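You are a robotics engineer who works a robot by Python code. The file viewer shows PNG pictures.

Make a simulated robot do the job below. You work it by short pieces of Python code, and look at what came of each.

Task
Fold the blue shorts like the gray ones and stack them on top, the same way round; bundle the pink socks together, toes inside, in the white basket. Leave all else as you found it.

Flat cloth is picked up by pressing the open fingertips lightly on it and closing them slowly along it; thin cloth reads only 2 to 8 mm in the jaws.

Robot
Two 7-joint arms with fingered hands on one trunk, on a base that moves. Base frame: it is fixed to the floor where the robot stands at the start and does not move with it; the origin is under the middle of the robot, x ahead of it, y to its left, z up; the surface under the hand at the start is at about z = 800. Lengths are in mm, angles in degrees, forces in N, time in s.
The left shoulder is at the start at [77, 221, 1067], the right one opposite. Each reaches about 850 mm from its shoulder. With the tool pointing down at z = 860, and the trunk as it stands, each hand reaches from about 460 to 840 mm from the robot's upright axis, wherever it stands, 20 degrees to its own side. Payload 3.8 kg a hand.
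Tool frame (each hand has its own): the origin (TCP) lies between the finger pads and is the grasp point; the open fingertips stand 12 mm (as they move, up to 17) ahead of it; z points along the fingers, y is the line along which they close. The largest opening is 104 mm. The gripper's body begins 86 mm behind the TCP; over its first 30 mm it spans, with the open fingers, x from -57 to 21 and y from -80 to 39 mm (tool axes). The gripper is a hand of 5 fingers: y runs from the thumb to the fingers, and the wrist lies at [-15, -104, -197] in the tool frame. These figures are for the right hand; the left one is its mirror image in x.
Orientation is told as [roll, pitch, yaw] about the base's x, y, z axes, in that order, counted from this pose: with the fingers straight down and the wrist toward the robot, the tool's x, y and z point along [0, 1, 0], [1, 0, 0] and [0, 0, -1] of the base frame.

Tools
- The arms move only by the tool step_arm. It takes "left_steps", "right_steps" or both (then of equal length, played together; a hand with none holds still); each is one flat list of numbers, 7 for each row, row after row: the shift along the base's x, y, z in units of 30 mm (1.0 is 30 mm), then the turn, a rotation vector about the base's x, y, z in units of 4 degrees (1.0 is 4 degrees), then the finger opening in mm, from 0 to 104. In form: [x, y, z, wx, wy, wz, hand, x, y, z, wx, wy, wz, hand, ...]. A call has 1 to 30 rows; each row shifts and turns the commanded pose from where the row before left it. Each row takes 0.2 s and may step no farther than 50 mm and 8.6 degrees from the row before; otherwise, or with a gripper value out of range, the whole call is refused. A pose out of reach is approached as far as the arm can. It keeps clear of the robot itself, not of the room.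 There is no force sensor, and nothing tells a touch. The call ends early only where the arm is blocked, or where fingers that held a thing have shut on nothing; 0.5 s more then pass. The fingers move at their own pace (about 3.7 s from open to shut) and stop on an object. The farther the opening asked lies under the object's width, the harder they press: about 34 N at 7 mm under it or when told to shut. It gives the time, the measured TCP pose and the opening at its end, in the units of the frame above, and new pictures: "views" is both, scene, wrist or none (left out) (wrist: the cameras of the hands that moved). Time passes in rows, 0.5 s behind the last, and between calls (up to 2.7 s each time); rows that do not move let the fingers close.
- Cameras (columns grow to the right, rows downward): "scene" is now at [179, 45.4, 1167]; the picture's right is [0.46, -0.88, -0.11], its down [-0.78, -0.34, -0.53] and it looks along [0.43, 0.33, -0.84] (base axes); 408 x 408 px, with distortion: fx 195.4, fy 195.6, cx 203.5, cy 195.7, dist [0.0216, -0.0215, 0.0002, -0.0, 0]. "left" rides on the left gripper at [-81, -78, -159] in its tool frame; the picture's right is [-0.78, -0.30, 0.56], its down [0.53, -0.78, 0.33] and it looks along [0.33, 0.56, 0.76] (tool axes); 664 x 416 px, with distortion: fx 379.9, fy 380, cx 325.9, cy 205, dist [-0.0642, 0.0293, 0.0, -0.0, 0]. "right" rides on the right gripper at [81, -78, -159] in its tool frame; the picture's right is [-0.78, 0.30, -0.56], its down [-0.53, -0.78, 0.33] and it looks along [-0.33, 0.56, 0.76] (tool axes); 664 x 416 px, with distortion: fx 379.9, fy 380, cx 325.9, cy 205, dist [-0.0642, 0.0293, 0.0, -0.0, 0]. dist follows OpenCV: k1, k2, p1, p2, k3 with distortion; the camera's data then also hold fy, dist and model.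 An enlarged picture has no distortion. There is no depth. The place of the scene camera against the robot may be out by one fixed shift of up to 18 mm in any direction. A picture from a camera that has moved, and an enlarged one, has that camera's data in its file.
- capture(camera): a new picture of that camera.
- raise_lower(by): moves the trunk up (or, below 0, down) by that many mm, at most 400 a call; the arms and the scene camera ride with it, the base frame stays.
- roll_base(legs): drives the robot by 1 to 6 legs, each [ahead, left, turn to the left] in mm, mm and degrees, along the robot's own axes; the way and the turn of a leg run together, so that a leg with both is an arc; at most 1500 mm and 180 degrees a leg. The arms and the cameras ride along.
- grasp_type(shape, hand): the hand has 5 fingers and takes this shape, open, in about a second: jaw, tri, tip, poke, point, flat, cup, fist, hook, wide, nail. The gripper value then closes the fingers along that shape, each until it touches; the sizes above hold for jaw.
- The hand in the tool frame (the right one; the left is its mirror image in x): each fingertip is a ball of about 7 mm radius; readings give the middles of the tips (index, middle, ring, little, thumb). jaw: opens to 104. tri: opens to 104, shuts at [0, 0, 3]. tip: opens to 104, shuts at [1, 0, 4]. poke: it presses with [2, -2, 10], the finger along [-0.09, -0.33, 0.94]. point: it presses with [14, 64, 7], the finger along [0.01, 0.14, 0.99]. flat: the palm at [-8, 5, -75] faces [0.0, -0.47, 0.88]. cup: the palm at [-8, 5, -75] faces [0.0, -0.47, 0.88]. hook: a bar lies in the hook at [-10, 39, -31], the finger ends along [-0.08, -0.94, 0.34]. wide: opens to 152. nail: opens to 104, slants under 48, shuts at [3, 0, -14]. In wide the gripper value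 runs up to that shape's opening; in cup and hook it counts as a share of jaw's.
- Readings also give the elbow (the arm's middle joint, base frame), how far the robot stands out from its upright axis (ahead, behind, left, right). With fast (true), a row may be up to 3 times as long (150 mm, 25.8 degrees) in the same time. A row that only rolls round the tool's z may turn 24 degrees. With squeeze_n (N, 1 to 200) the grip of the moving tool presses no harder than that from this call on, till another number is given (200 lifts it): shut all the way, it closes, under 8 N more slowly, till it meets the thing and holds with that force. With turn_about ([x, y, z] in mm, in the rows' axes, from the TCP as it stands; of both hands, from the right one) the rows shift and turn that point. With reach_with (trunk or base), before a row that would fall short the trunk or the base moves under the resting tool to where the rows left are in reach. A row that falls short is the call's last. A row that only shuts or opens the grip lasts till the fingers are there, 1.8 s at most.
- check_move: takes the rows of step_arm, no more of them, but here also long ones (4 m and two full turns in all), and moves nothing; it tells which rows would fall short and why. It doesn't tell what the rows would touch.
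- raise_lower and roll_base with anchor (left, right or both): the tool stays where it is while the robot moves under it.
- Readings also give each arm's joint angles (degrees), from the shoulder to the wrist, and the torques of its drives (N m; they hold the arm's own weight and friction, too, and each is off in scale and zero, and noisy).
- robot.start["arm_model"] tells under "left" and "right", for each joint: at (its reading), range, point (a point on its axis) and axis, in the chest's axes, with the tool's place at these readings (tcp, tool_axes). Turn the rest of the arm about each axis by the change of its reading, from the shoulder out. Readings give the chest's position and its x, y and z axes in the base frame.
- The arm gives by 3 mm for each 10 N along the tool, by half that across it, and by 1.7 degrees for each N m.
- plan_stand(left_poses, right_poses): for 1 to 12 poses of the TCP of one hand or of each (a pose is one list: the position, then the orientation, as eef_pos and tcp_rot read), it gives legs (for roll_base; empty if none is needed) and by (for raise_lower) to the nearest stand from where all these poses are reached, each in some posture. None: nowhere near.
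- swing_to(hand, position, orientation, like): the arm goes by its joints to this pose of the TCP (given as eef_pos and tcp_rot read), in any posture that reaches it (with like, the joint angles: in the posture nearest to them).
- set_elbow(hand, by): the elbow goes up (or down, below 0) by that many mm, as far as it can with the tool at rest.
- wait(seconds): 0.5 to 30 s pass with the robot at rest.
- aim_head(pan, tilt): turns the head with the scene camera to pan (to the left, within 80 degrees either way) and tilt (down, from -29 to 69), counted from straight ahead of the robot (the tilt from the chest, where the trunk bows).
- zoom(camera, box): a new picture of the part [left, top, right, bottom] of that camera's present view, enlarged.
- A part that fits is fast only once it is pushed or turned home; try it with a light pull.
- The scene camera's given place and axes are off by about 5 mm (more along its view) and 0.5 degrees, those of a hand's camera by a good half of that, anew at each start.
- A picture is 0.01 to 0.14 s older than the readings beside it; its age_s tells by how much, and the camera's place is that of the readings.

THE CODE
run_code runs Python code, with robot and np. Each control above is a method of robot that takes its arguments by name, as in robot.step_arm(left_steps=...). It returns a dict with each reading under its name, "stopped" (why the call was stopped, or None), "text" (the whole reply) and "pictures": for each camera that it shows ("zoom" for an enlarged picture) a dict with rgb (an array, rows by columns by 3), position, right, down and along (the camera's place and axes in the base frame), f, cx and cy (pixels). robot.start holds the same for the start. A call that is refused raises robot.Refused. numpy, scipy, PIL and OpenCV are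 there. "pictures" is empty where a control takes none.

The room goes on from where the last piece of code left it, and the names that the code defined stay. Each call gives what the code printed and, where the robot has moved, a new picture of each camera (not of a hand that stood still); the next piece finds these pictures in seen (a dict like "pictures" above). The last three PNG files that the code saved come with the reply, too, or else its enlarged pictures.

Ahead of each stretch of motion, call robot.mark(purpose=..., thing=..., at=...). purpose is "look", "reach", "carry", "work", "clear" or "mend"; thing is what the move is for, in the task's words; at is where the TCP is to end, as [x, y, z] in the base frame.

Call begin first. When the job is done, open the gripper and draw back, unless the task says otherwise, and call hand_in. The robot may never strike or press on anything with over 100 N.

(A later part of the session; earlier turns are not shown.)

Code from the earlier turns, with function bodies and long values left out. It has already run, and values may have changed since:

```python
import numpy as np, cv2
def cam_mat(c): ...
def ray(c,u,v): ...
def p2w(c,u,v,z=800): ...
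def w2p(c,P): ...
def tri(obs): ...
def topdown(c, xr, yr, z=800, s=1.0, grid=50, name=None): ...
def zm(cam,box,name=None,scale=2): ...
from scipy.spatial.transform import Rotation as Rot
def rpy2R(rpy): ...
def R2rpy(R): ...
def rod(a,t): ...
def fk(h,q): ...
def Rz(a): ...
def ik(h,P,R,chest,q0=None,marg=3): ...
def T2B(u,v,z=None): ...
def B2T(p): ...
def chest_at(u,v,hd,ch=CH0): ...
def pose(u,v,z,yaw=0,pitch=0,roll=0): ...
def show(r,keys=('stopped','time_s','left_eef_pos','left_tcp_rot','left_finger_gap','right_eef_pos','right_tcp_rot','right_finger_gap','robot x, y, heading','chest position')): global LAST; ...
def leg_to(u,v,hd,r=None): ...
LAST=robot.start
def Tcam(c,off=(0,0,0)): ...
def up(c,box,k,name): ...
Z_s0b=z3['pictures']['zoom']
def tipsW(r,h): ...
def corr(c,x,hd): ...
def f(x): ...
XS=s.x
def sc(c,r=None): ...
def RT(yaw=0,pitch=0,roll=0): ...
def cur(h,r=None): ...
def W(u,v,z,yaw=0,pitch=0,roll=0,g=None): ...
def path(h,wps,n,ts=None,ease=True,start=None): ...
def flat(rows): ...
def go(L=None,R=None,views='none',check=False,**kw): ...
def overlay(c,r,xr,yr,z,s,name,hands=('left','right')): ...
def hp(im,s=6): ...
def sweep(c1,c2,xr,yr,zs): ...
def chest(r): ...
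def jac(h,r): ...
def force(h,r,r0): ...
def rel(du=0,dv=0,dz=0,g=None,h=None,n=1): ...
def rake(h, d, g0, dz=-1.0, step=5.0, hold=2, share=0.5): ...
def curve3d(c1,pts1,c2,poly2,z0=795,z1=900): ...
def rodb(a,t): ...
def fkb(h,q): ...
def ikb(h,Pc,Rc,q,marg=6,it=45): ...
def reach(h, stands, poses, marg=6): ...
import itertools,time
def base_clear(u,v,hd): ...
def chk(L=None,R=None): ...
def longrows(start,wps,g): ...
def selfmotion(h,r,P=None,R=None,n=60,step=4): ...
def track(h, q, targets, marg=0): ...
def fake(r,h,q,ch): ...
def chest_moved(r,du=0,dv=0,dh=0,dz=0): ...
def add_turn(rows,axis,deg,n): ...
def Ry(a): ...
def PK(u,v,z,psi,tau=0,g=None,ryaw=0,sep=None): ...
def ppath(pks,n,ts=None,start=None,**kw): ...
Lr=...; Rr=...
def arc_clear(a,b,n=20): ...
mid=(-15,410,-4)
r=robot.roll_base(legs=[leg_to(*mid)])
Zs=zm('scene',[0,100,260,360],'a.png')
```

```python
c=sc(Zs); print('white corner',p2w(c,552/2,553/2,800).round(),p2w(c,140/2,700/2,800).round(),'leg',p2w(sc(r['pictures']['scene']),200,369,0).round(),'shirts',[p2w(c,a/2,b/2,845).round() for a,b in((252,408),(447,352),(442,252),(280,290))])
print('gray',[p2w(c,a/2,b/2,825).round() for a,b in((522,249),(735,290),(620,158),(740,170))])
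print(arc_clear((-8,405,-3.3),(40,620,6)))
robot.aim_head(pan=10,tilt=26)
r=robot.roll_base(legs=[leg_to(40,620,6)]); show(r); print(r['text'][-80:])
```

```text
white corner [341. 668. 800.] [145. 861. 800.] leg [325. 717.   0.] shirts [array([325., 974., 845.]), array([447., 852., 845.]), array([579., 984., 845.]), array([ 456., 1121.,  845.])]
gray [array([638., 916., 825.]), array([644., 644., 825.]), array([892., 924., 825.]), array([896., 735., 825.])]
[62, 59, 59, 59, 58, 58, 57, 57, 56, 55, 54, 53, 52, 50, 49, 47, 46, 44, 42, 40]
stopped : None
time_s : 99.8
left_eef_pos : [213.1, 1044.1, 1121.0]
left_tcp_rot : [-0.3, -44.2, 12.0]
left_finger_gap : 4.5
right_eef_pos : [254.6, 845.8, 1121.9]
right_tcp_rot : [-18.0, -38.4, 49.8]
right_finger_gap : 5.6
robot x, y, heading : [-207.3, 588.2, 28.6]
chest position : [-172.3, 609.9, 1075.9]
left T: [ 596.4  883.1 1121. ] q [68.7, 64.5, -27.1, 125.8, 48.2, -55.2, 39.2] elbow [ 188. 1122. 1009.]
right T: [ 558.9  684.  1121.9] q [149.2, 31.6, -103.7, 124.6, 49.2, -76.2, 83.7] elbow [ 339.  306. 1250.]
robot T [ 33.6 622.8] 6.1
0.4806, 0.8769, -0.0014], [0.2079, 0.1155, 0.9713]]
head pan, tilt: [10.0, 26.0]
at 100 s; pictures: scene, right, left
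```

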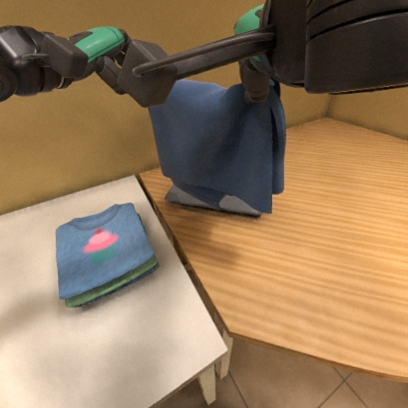

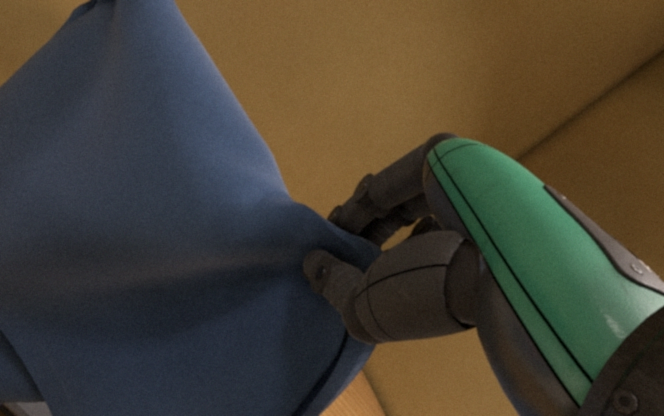

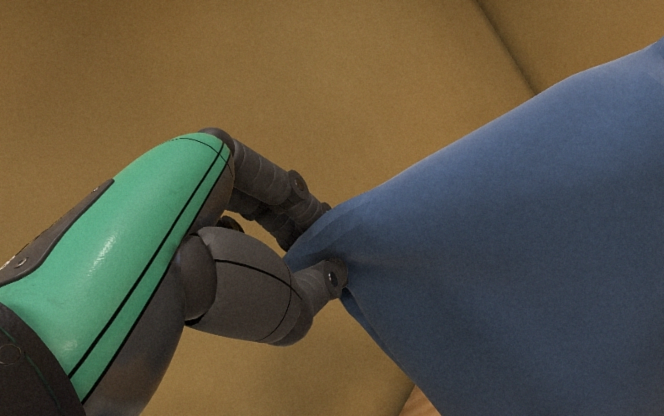

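```python
Zs=zm('scene',[130,60,310,240],'a.png')
c=sc(r['pictures']['scene']); a=B2T(r['left_eef_pos']); b=B2T(r['right_eef_pos'])
n=np.array([a[1]-b[1],-(a[0]-b[0]),0]); n/=np.linalg.norm(n); t=np.array([-n[1],n[0],0]); m=(a+b)/2
for off in (15,35):
  for nm,u,v in (('hem outer',271,213),('hem left',172,178),('inner',283,192),('waist',219,207),('waist l',175,186),('top l',149,105),('top m',215,84)):
    d=ray(c,u,v); s=((m+off*n-c['position'])@n)/(d@n); P=c['position']+s*d; print(off,nm,'lateral',round((P-m)@t),'z',round(P[2]-m[2]))
Lr,Rr=ppath([PK(760,788,1118,-4,-32),PK(893,790,1085,0,-36)],12)
st=PK(893,790,1085,0,-36)
L2,R2=ppath([PK(880,790,1040,0,-36),PK(790,790,950,0,-30),PK(705,790,880,0,-22),PK(678,790,858,0,-20)],16,start=st)
chk(Lr+L2,Rr+R2)
```

```text
15 hem outer lateral -154 z -215
15 hem left lateral 88 z -194
15 inner lateral -165 z -156
15 waist lateral -38 z -243
15 waist l lateral 83 z -217
15 top l lateral 114 z -29
15 top m lateral -28 z 13
35 hem outer lateral -153 z -233
35 hem left lateral 104 z -211
35 inner lateral -165 z -171
35 waist lateral -30 z -263
35 waist l lateral 99 z -235
35 top l lateral 132 z -36
35 top m lateral -19 z 9
every row is in reach
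at 103 s; pictures: scene, a.png
```

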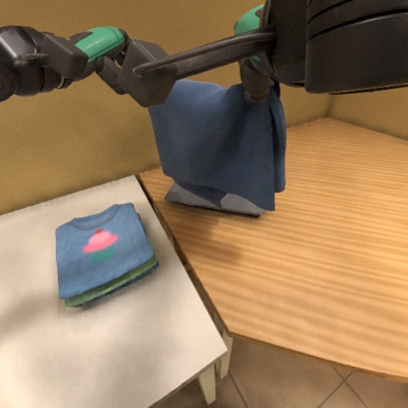

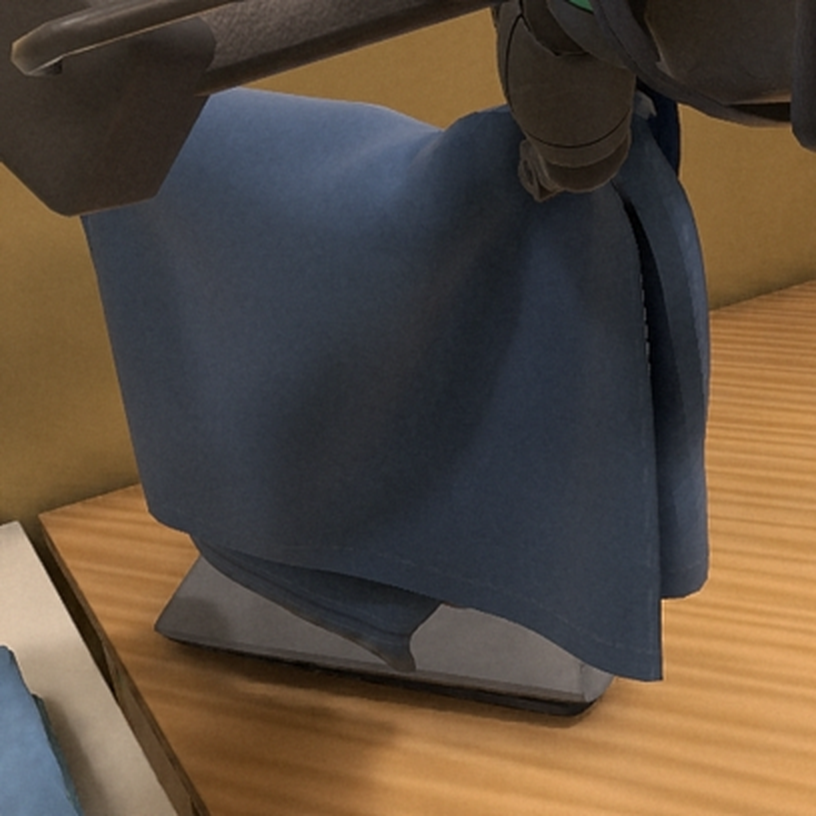

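```python
for uu in (906,900,893):
    Lr,Rr=ppath([PK(760,787,1120,-4,-32),PK(uu,787,1098,0,-38)],13)
    st=PK(uu,787,1098,0,-38)
    L2,R2=ppath([PK(uu-8,787,1062,0,-38),PK(850,788,1010,0,-36),PK(780,789,940,0,-30),PK(705,790,880,0,-22),PK(678,790,858,0,-20)],16,start=st)
    if chk(Lr+L2,Rr+R2): break
r=go(Lr,Rr,views='both')
Zs=zm('scene',[150,70,290,210],'a.png')
```

```text
every row is in reach

stopped : None
time_s : 107.0
left_eef_pos : [497.4, 1165.4, 1099.5]
left_tcp_rot : [0.1, -54.5, 22.6]
left_finger_gap : 4.5
right_eef_pos : [574.8, 978.5, 1098.2]
right_tcp_rot : [-26.2, -46.1, 66.3]
right_finger_gap : 5.6
robot x, y, heading : [-207.1, 587.7, 28.6]
chest position : [-172.1, 607.8, 1077.7]
left T: [ 905.5  886.3 1099.5] q [93.5, 13.8, -42.8, 41.4, 18.4, -20.2, 27.6] elbow [ 368.  932. 1040.]
right T: [ 905.5  684.  1098.2] q [120.7, 6.7, -116.5, 38.4, 43.6, -10.9, 58.4] elbow [ 418.  435. 1142.]
robot T [ 33.6 622.2] 6.1
at 107 s; pictures: scene, right, left, a.png
```

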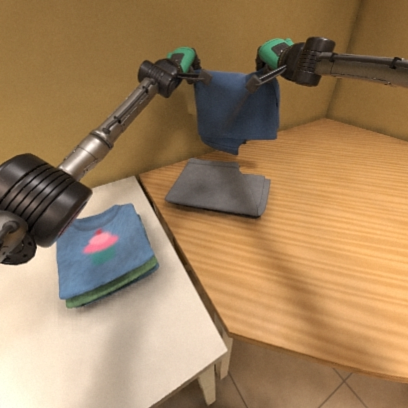

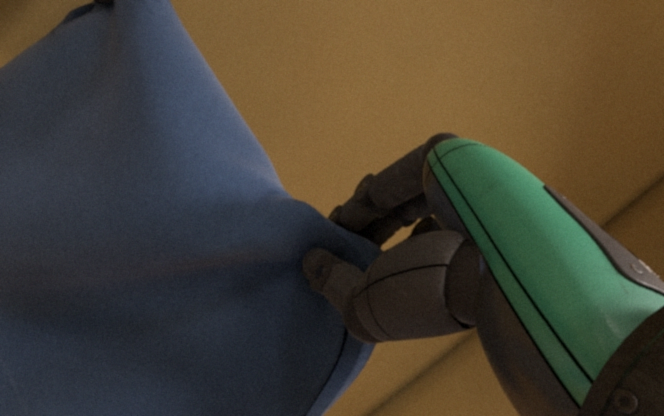

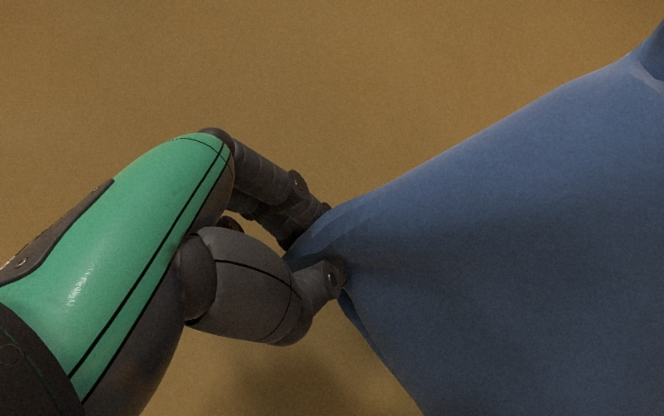

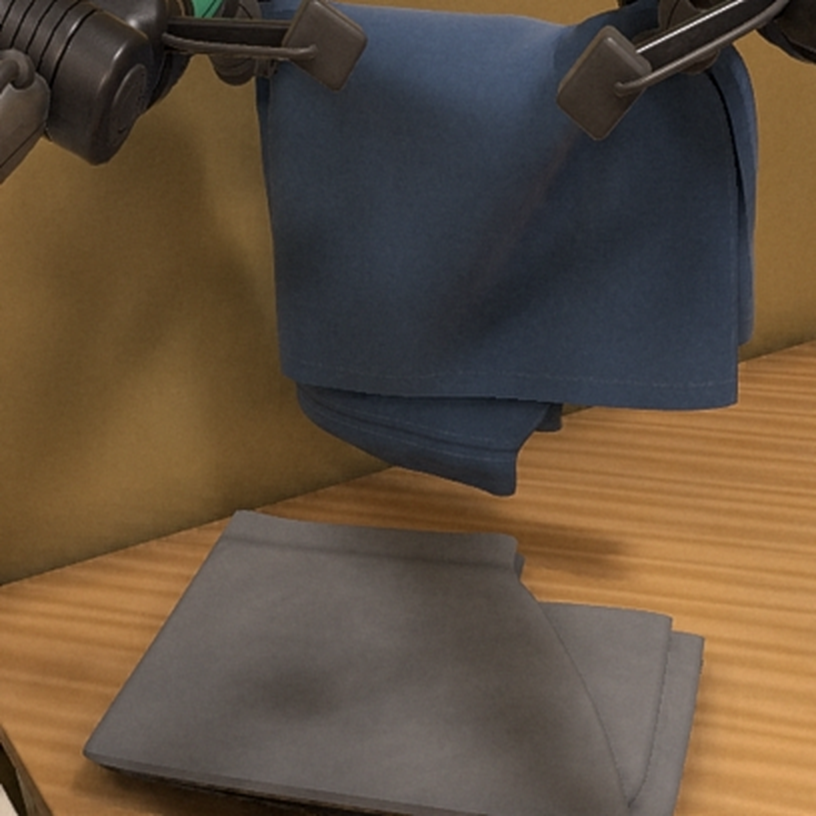

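```python
Lr,Rr=ppath([PK(903,787,1066,0,-38),PK(855,788,1020,0,-36),PK(795,789,962,0,-31)],10)
r=go(Lr,Rr,views='both')
Zs=zm('scene',[150,90,290,230],'a.png')
```

```text
stopped : None
time_s : 111.7
left_eef_pos : [393.4, 1127.6, 962.4]
left_tcp_rot : [-0.2, -47.8, 22.2]
left_finger_gap : 4.5
right_eef_pos : [471.6, 939.4, 962.5]
right_tcp_rot : [-20.2, -40.9, 62.1]
right_finger_gap : 5.6
robot x, y, heading : [-207.1, 587.7, 28.6]
chest position : [-171.7, 608.1, 1076.3]
left T: [795.  891.2 962.4] q [62.4, 31.1, -35.6, 85.6, 7.8, -34.9, 39.2] elbow [ 283. 1009.  915.]
right T: [795.2 687.4 962.5] q [108.5, 27.8, -101.4, 82.9, 10.7, -36.6, 75.5] elbow [ 418.  331. 1084.]
robot T [ 33.6 622.2] 6.1
at 112 s; pictures: scene, right, left, a.png
```

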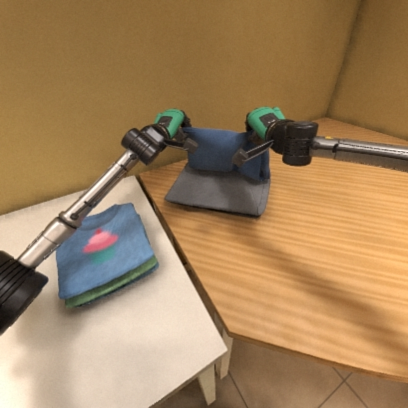

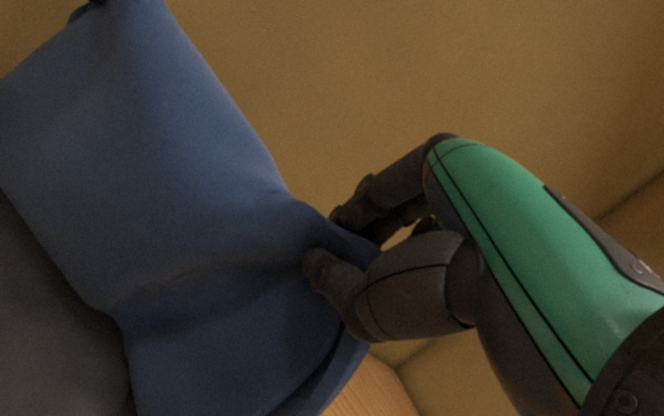

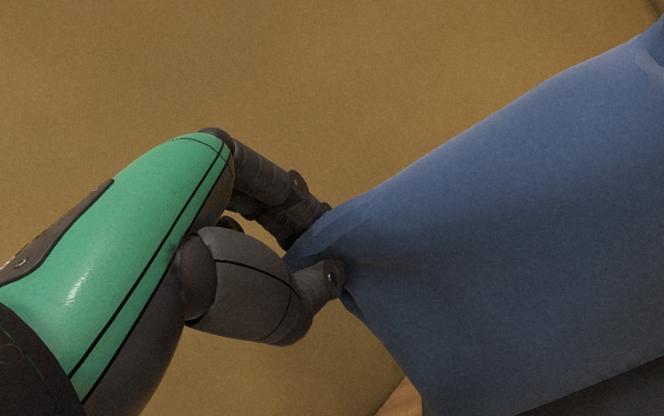

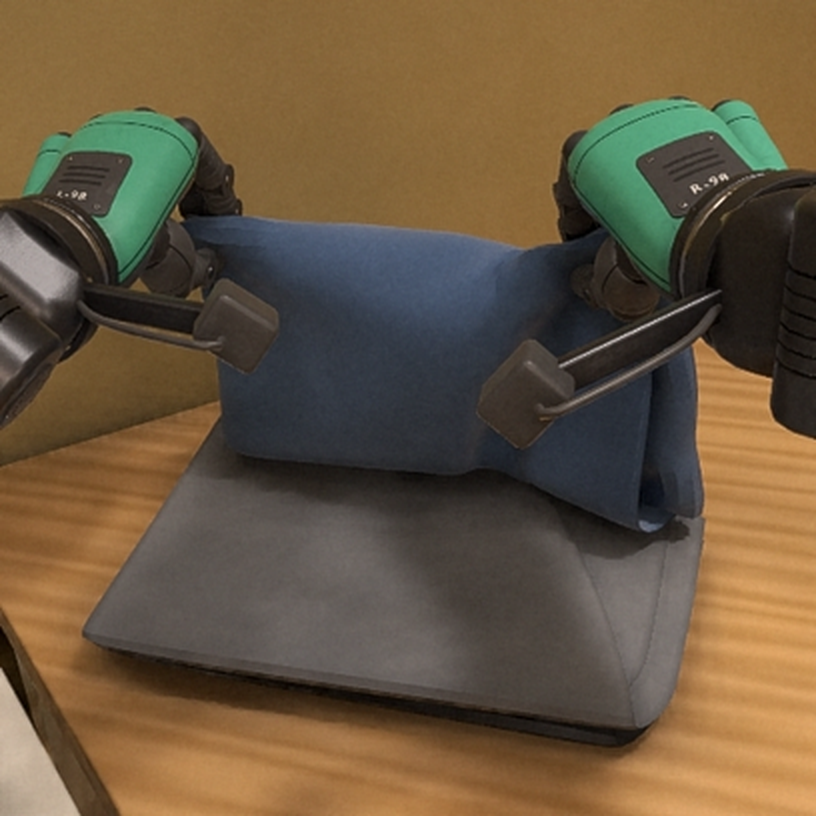

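```python
r=robot.set_elbow(hand='left',by=110); show(r)
Lr,Rr=ppath([PK(740,790,912,0,-26),PK(695,790,876,0,-20),PK(674,790,858,0,-16)],10)
q=np.array(LAST['left_joint angles']); p,R=cur('left'); tg=[]
for x in Lr:
    p=p+np.array(x[:3])*30; R=Rot.from_rotvec(np.radians(np.array(x[3:6])*4)).as_matrix()@R; tg.append((chest(LAST),p,R))
for x in track('left',q,tg)[1::2]: print(x[0].round(),x[1].round(1),x[2].round())
chk(Lr,Rr)
```

```text
stopped : None
time_s : 113.4
left_eef_pos : [393.1, 1127.5, 962.1]
left_tcp_rot : [-0.3, -47.6, 22.4]
left_finger_gap : 4.5
right_eef_pos : [471.1, 939.3, 963.0]
right_tcp_rot : [-20.2, -40.9, 62.1]
right_finger_gap : 5.6
robot x, y, heading : [-207.2, 587.7, 28.6]
chest position : [-171.9, 608.0, 1076.0]
left T: [794.7 891.2 962.1] q [91.6, 45.6, -80.9, 85.6, 1.0, -33.2, 82.4] elbow [ 288. 1063. 1024.]
right T: [794.7 687.5 963. ] q [108.6, 27.8, -101.4, 83.0, 10.8, -36.7, 75.4] elbow [ 418.  331. 1084.]
robot T [ 33.5 622.3] 6.1
[ 90.  48. -81.  90.   1. -35.  83.] 0.0 [ 278. 1071. 1021.]
[ 88.  52. -82.  96.   1. -38.  83.] 0.0 [ 262. 1083. 1017.]
[ 87.  56. -84. 102.   3. -40.  83.] 0.0 [ 245. 1094. 1016.]
[ 86.  59. -85. 107.   6. -42.  81.] 0.0 [ 231. 1103. 1017.]
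[ 87.  61. -86. 109.  10. -43.  80.] 0.0 [ 224. 1107. 1019.]
every row is in reach
at 114 s; pictures: scene
```

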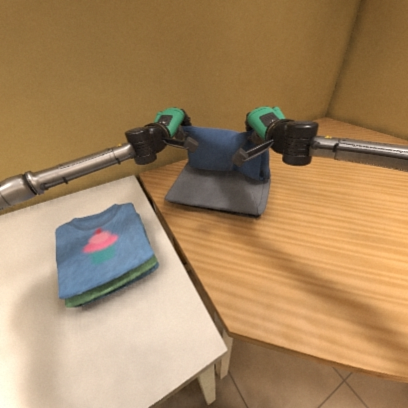

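```python
Lr,Rr=ppath([PK(742,790,912,0,-26),PK(700,790,876,0,-20),PK(684,790,860,0,-14)],10)
r=go(Lr,Rr,views='both')
Zs=zm('scene',[150,110,290,250],'a.png')
topdown(sc(Zs),(550,1000),(550,1000),z=835,s=2,grid=50,name='c.png');
```

```text
stopped : None
time_s : 116.1
left_eef_pos : [290.6, 1085.6, 860.2]
left_tcp_rot : [0.0, -30.7, 22.5]
left_finger_gap : 4.2
right_eef_pos : [368.9, 898.3, 860.1]
right_tcp_rot : [-8.1, -27.2, 55.2]
right_finger_gap : 3.1
robot x, y, heading : [-207.1, 587.7, 28.6]
chest position : [-171.6, 608.3, 1075.5]
left T: [683.9 891.8 860.2] q [89.0, 58.9, -87.2, 106.9, 14.9, -43.4, 76.3] elbow [ 233. 1103. 1023.]
right T: [684.6 688.7 860.1] q [106.1, 33.7, -105.3, 101.9, 20.7, -46.9, 77.8] elbow [ 409.  303. 1069.]
robot T [ 33.6 622.2] 6.1
at 116 s; pictures: scene, right, left, a.png, c.png
```

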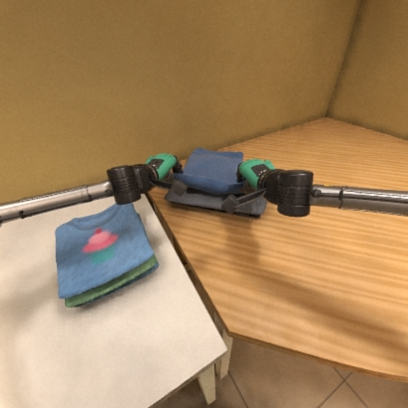

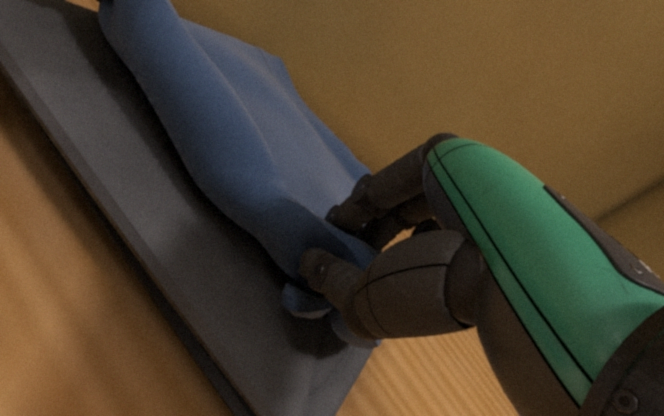

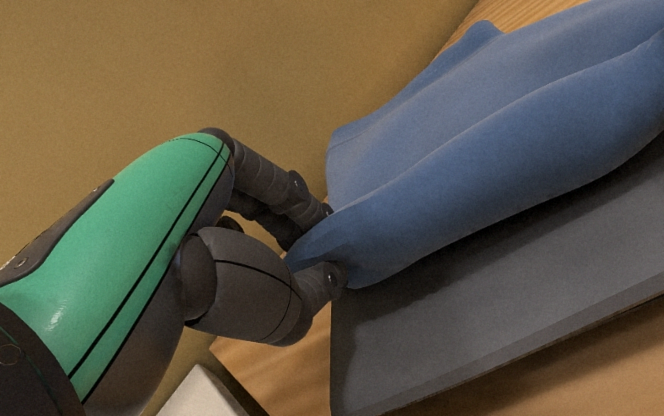

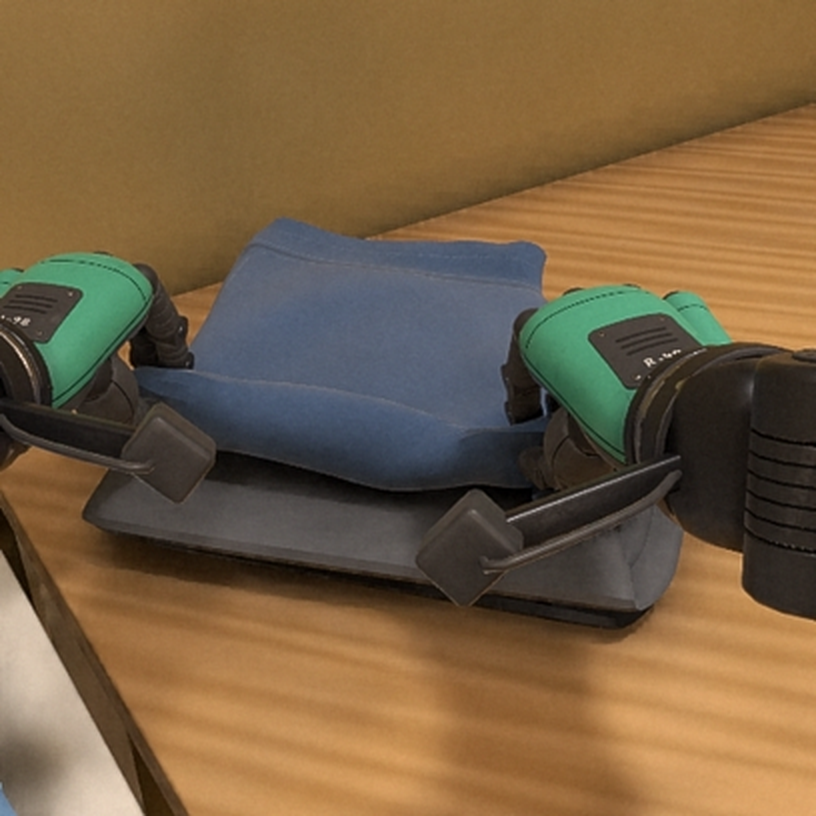

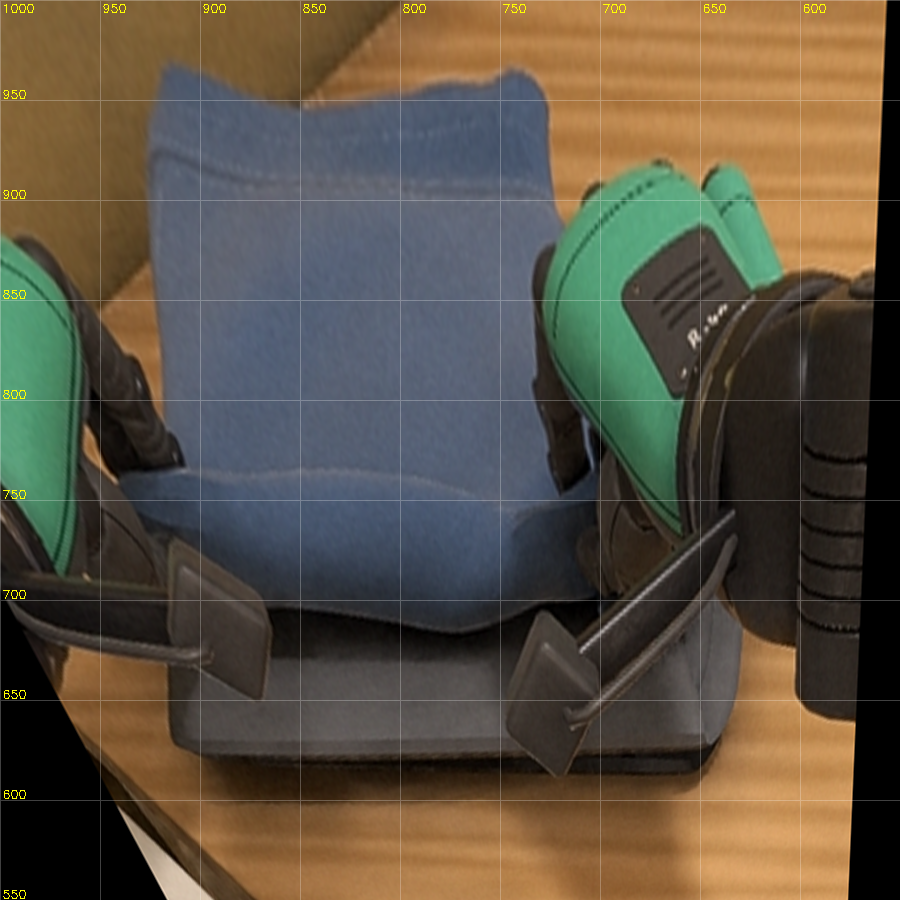

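```python
cs=sc(Zs); cl=Tcam(r['pictures']['left']); cr=Tcam(r['pictures']['right'])
for n,o in [('waist right',[(cs,522/2,241/2),(cl,484,20)]),('waist left',[(cs,281/2,218/2),(cr,279,57)]),('waist left L',[(cs,281/2,218/2),(cl,331,131)])]:
    P,res=tri(o); print(n,P.round(1),np.round(res,1))
print('gray near edge',p2w(cl,400,407,825).round(),p2w(cl,660,295,825).round(),p2w(cr,5,50,825).round(),p2w(cr,245,405,825).round(),p2w(cs,83/2,517/2,825).round(),p2w(cs,640/2,608/2,825).round())
print('gray left edge',p2w(cl,331,330,825).round(),p2w(cl,330,410,825).round())
zm('right',[220,220,420,400],'a.png',1);zm('left',[250,100,450,330],'b.png',1);
```

```text
waist right [888.4 732.9 867.7] [5.7 5.7]
waist left [934.5 904.7 850.1] [0.6 0.6]
waist left L [917.8 898.5 858.9] [0. 0.]
gray near edge [627. 883. 825.] [627. 783. 825.] [633. 861. 825.] [631. 667. 825.] [639. 919. 825.] [639. 644. 825.]
gray left edge [688. 921. 825.] [640. 920. 825.]
at 117 s; pictures: a.png, b.png
```

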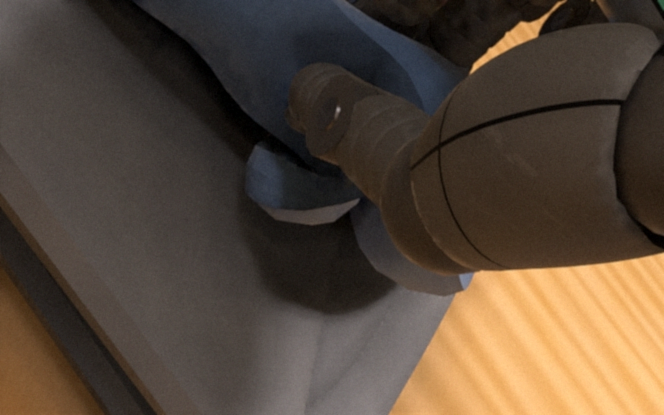

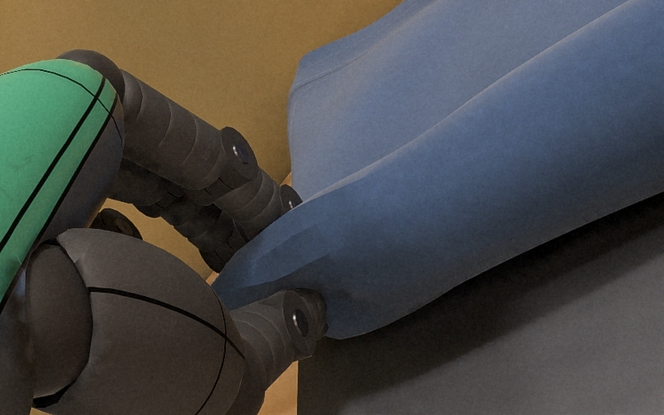

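```python
Lr,Rr=ppath([PK(667,793,855,0,-14)],3)
robot.mark(purpose='carry',thing='blue shorts',at=list(Rr and PK(667,793,855,0,-14)[1][0]))
r=go(Lr,Rr)
robot.mark(purpose='clear',thing='blue shorts',at=list(PK(590,793,905,0,-14)[1][0]))
Lr,Rr=ppath([PK(660,793,856,0,-14),PK(628,793,862,0,-14),PK(590,793,905,0,-10)],15,ts=[0.45,0.72,1],ease=False)
for rows in (Lr,Rr):
    for i,x in enumerate(rows): x[6]=min(44.,14.+5*i)
if chk(Lr,Rr):
    r=go(Lr,Rr,views='both')
    Zs=zm('scene',[150,110,290,250],'a.png')
    topdown(sc(Zs),(550,1000),(550,1000),z=838,s=2,grid=50,name='c.png');
```

```text
stopped : None
time_s : 118.5
left_eef_pos : [274.0, 1081.6, 854.9]
left_tcp_rot : [0.0, -30.7, 22.5]
left_finger_gap : 4.2
right_eef_pos : [351.5, 893.9, 854.3]
right_tcp_rot : [-8.1, -27.2, 55.4]
right_finger_gap : 2.8
robot x, y, heading : [-207.1, 587.7, 28.6]
chest position : [-171.8, 608.1, 1075.5]
left T: [667.1 894.4 854.9] q [87.4, 61.6, -86.9, 110.4, 12.9, -43.9, 77.7] elbow [ 220. 1110. 1022.]
right T: [666.8 691.3 854.3] q [104.8, 34.3, -105.0, 105.3, 18.5, -49.6, 79.1] elbow [ 407.  299. 1064.]
robot T [ 33.6 622.2] 6.1
every row is in reach

stopped : None
time_s : 123.2
left_eef_pos : [202.6, 1052.2, 904.3]
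left_tcp_rot : [0.0, -26.5, 22.1]
left_finger_gap : 44.1
right_eef_pos : [280.4, 865.2, 904.9]
right_tcp_rot : [-5.6, -23.6, 54.0]
right_finger_gap : 43.4
robot x, y, heading : [-207.1, 587.7, 28.6]
chest position : [-172.0, 608.2, 1075.9]
left T: [589.8 894.6 904.3] q [91.6, 73.8, -83.2, 127.9, 27.3, -51.8, 69.6] elbow [ 166. 1133. 1047.]
right T: [590.2 692.  904.9] q [111.7, 38.3, -101.8, 120.9, 30.3, -60.8, 78.1] elbow [ 397.  282. 1095.]
robot T [ 33.6 622.2] 6.1
at 123 s; pictures: scene, right, left, a.png, c.png
```

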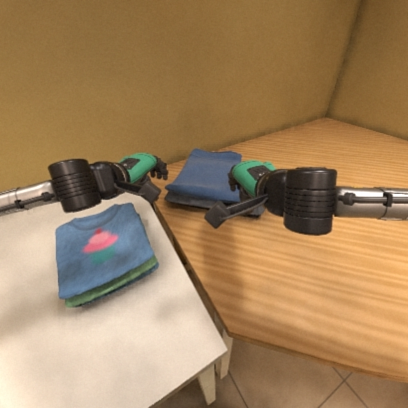

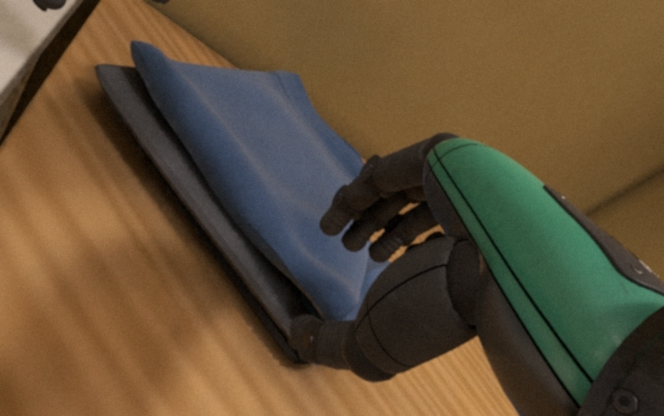

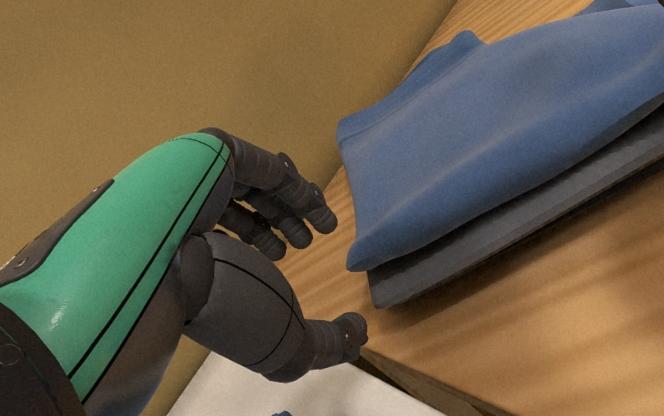

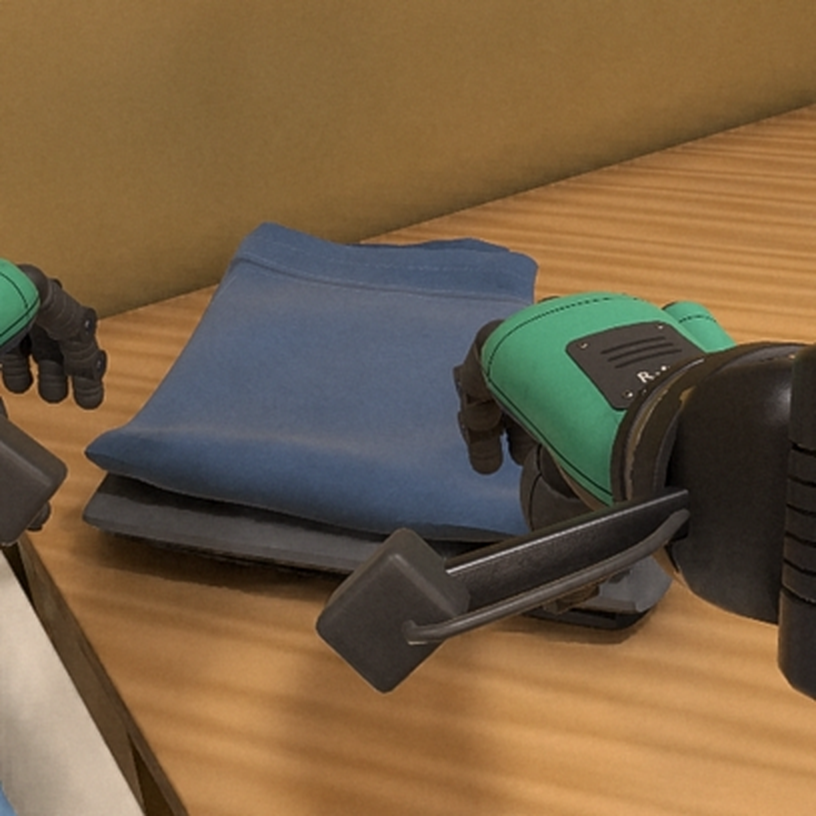

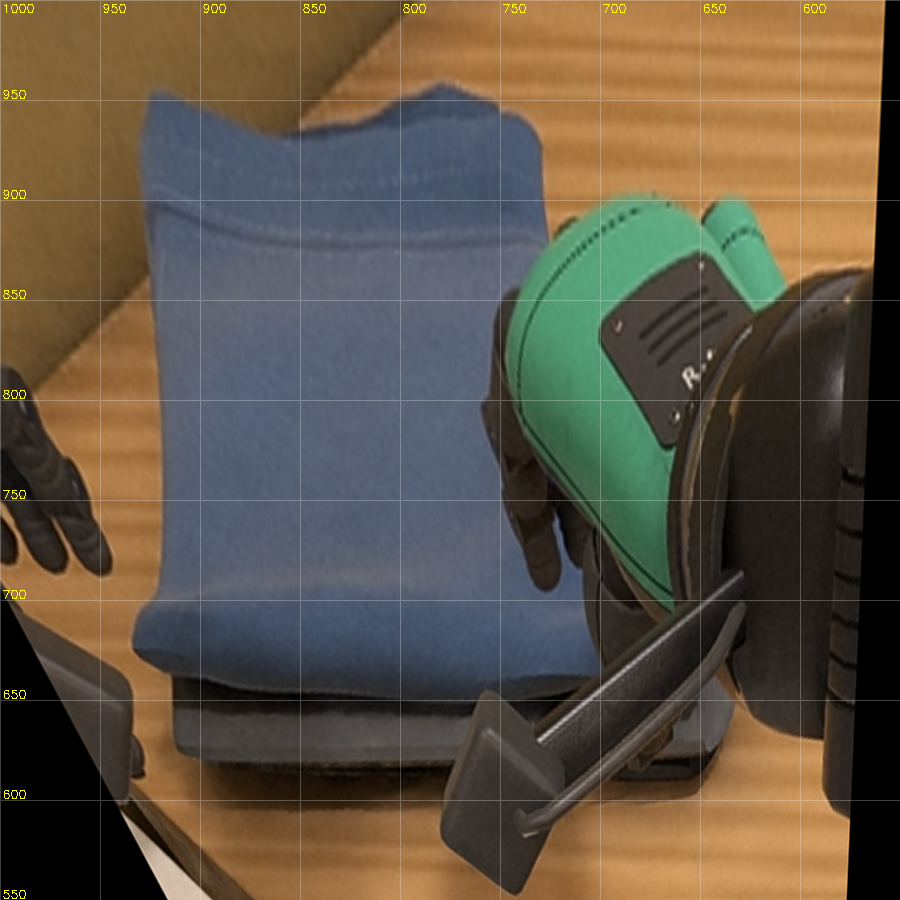

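```python
za=zm('right',[80,10,460,400],'a.png',2);zb=zm('left',[320,0,664,320],'b.png',2);
cs=sc(Zs); cl=Tcam(r['pictures']['left']); cr=Tcam(r['pictures']['right'])
for n,o in [('fold left',[(cs,86/2,453/2),(cl,347,266),(cr,132,42)]),('waist left',[(cs,265/2,224/2),(cl,338,125),(cr,296,74)])]:
    P,res=tri(o); print(n,P.round(1),np.round(res,1))
```

```text
fold left [660.4 921.9 848.6] [1.5 1.7 1.8]
waist left [911.1 907.8 857.1] [0.5 0.4 0.6]
at 123 s; pictures: a.png, b.png
```

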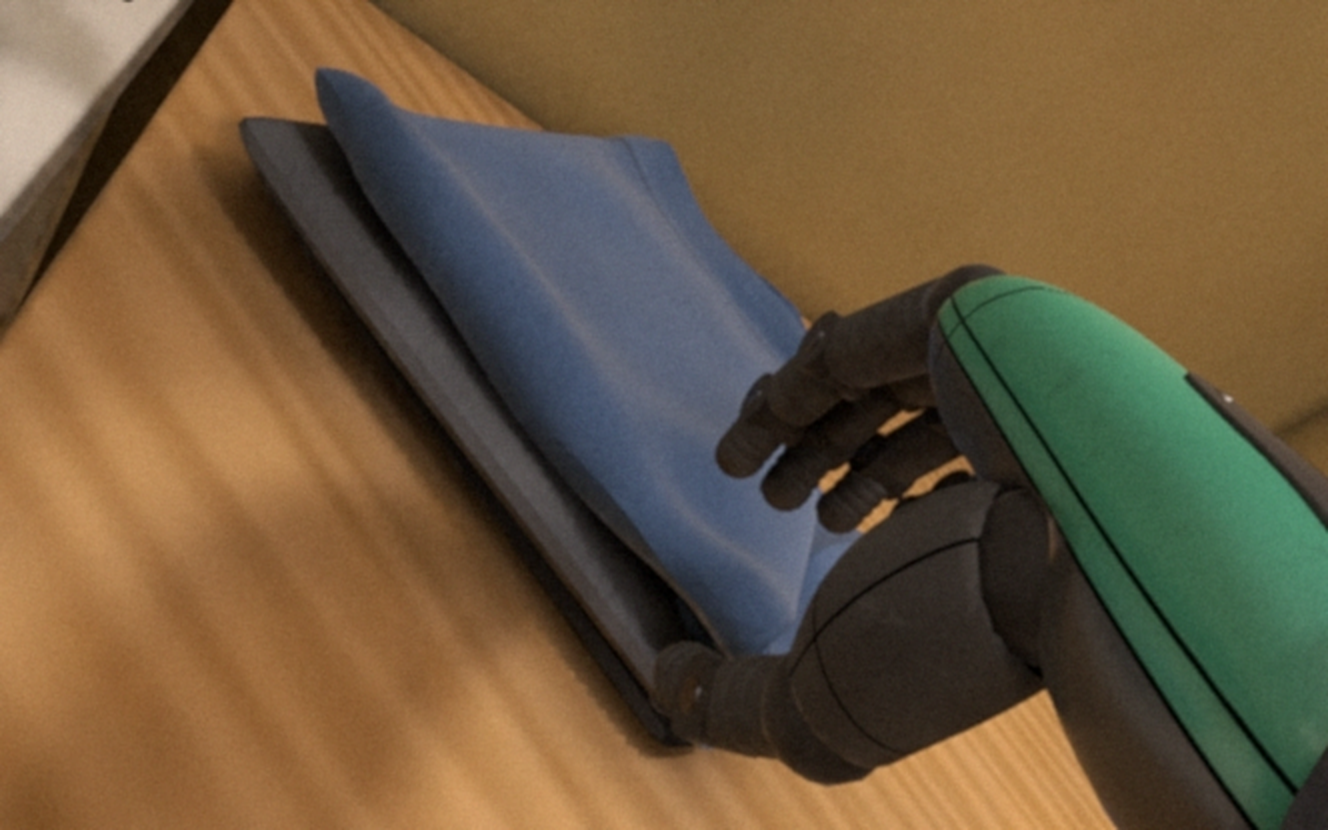

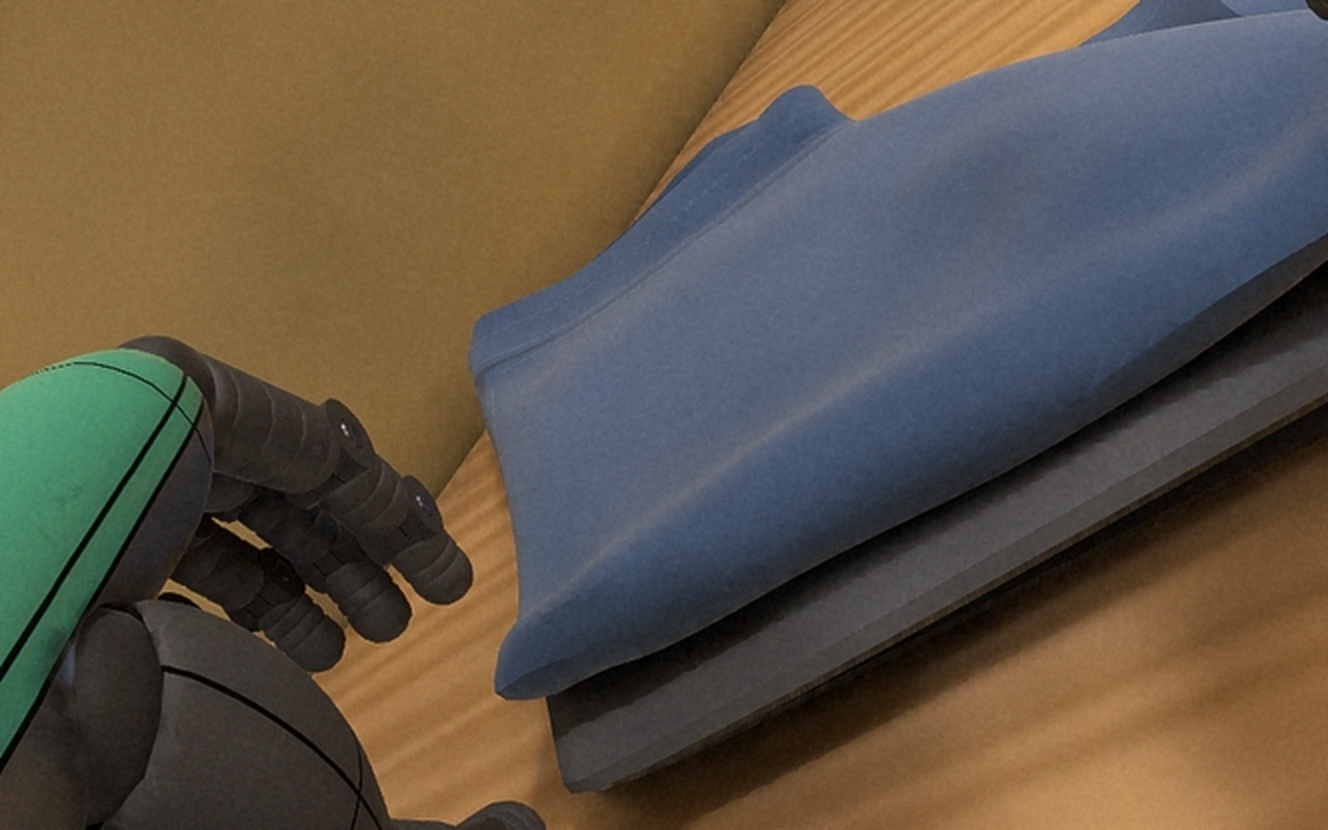

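```python
topdown(Tcam(corr(Z_s0b,XS,-0.2)),(350,1100),(-450,100),z=804,s=1.4,grid=50,name='a.png')
stands=[s for s in itertools.product((60,100,140,180,220),(-40,0,40,80,120,160),(-30,-20,-10,0),(0,)) if min(base_clear(*s[:3]))>30]
Lp=[W(468,-155,812,-53),W(490,-80,890,-53),W(522,-15,815,-53),W(580,-90,900,-53),W(630,-150,830,-53),W(690,-170,850,-20)]
Rp=[W(765,-315,812,0),W(790,-240,890,0),W(815,-165,815,0),W(740,-165,920,0,-15),W(650,-165,855,0,-25),W(690,-165,815,0),W(945,-65,830,0,-10)]
eL=reach('left',stands,Lp,marg=8); eR=reach('right',stands,Rp,marg=8)
for s,a,b in zip(stands,eL,eR):
    if a.max()<3 and b[:6].max()<3: print(s,base_clear(*s[:3]),b[6].round())
```

```text
at 123 s; pictures: a.png
```

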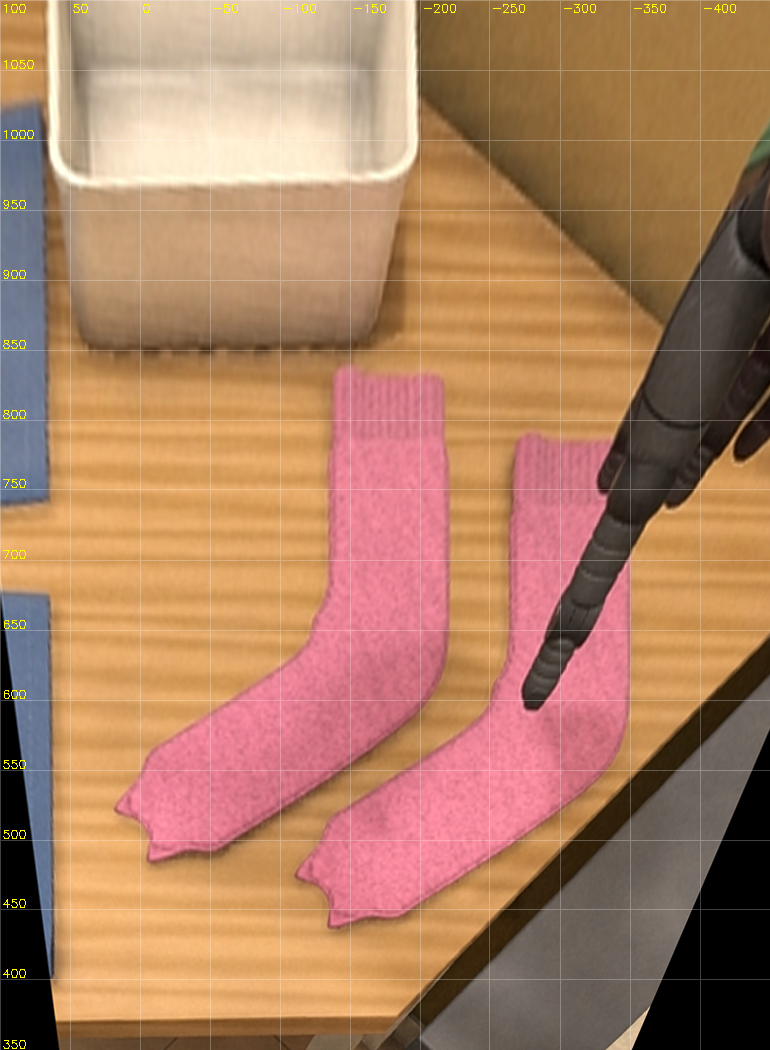

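```python
stands=[s for s in itertools.product((40,70,100,130,160,190),(-40,0,40,80,120),(-35,-28,-20,-12,-5,0),(0,80)) if min(base_clear(*s[:3]))>30]
Lp=[W(472,-143,812,-55),W(495,-80,890,-55),W(520,-13,815,-55),W(570,-85,900,-55),W(615,-150,830,-55),W(700,-170,850,-20)]
Rp=[W(764,-318,812,-15),W(790,-250,890,-15),W(812,-188,815,-15),W(740,-180,920,-10,-15),W(670,-178,855,-10,-25),W(690,-178,815,0),W(945,-65,830,0,-10)]
eL=reach('left',stands,Lp,marg=5); eR=reach('right',stands,Rp,marg=5)
sc_=eL.sum(1)+eR[:,:6].sum(1)
for i in np.argsort(sc_)[:16]: print(stands[i],min(base_clear(*stands[i][:3])),eL[i].round(),eR[i].round())
```

```text
(70, -40, -5, 80) 33 [0. 0. 0. 0. 0. 0.] [  0.   0.   0.   0.   0.   0. 107.]
(40, -40, -5, 0) 63 [0. 0. 0. 0. 0. 0.] [  0.   0.   0.   0.   0.   0. 125.]
(40, -40, 0, 80) 45 [0. 0. 0. 0. 0. 0.] [  0.   0.   0.   0.   0.   0. 124.]
(100, 0, -12, 80) 32 [0. 0. 0. 0. 0. 0.] [  0.   0.   0.   0.   0.   0. 115.]
(70, 0, -5, 80) 36 [0. 0. 0. 0. 0. 0.] [ 0.  0.  0.  0.  0.  0. 98.]
(40, 0, 0, 80) 45 [0. 0. 0. 0. 0. 0.] [  0.   0.   0.   0.   0.   0. 114.]
(70, 40, -12, 80) 70 [0. 0. 0. 0. 0. 0.] [  0.   0.   0.   0.   0.   0. 122.]
(130, 40, -20, 80) 42 [0. 1. 0. 0. 0. 0.] [ 0.  0.  0.  0.  0.  0. 96.]
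(40, 40, -5, 80) 70 [0. 0. 0. 0. 0. 0.] [  0.   0.   2.   0.   0.   0. 130.]
(70, 0, -12, 80) 62 [0. 0. 0. 0. 0. 0.] [  0.   0.   2.   0.   0.   0. 140.]
(100, 40, -20, 80) 71 [0. 0. 0. 0. 0. 0.] [  0.   0.   3.   0.   0.   0. 129.]
(100, 80, -20, 80) 84 [0. 0. 0. 0. 0. 0.] [  0.   0.   3.   0.   0.   0. 127.]
(40, 0, -5, 80) 66 [0. 0. 0. 0. 0. 0.] [  0.   0.   4.   0.   0.   0. 139.]
(70, -40, -12, 0) 53 [6. 0. 0. 0. 0. 0.] [  0.   0.   0.   0.   0.   0. 128.]
(70, -40, -12, 80) 53 [0. 0. 0. 0. 0. 0.] [  0.   0.   8.   0.   0.   0. 143.]
(40, -40, -5, 80) 63 [0. 0. 0. 0. 0. 0.] [  0.   0.   9.   0.   0.   0. 145.]
at 123 s; pictures: none, as the robot has not moved
```

```python
robot.mark(purpose='clear',thing='blue shorts',at=list(T2B(650,450,950)))
Lr=path('left',[W(560,860,950,-8,-14),W(520,790,965,-22,0,g=40)],11,ts=[0.45,1])
Rr=path('right',[W(600,610,945,18,-12),W(650,450,950,0,0,g=40)],11,ts=[0.45,1])
if chk(Lr,Rr):
    r=go(Lr,Rr,views='both')
    Zs=zm('scene',[160,120,280,240],'a.png')
    topdown(Tcam(r['pictures']['left']),(550,1000),(550,1000),z=838,s=2,grid=50,name='c.png');
```

```text
every row is in reach

stopped : None
time_s : 126.5
left_eef_pos : [178.2, 929.0, 963.8]
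left_tcp_rot : [-0.1, 0.0, 0.8]
left_finger_gap : 40.2
right_eef_pos : [428.2, 664.1, 950.3]
right_tcp_rot : [0.2, -0.1, 22.5]
right_finger_gap : 41.3
robot x, y, heading : [-207.1, 587.7, 28.6]
chest position : [-172.8, 607.6, 1078.1]
left T: [520.1 790.1 963.8] q [107.9, 58.1, -78.0, 122.1, 77.9, -72.4, 38.6] elbow [ 239. 1103. 1088.]
right T: [649.7 449.7 950.3] q [119.6, 60.4, -96.1, 107.0, 69.7, -73.0, 56.1] elbow [ 324.  192. 1113.]
robot T [ 33.6 622.2] 6.1
at 127 s; pictures: scene, right, left, a.png, c.png
```

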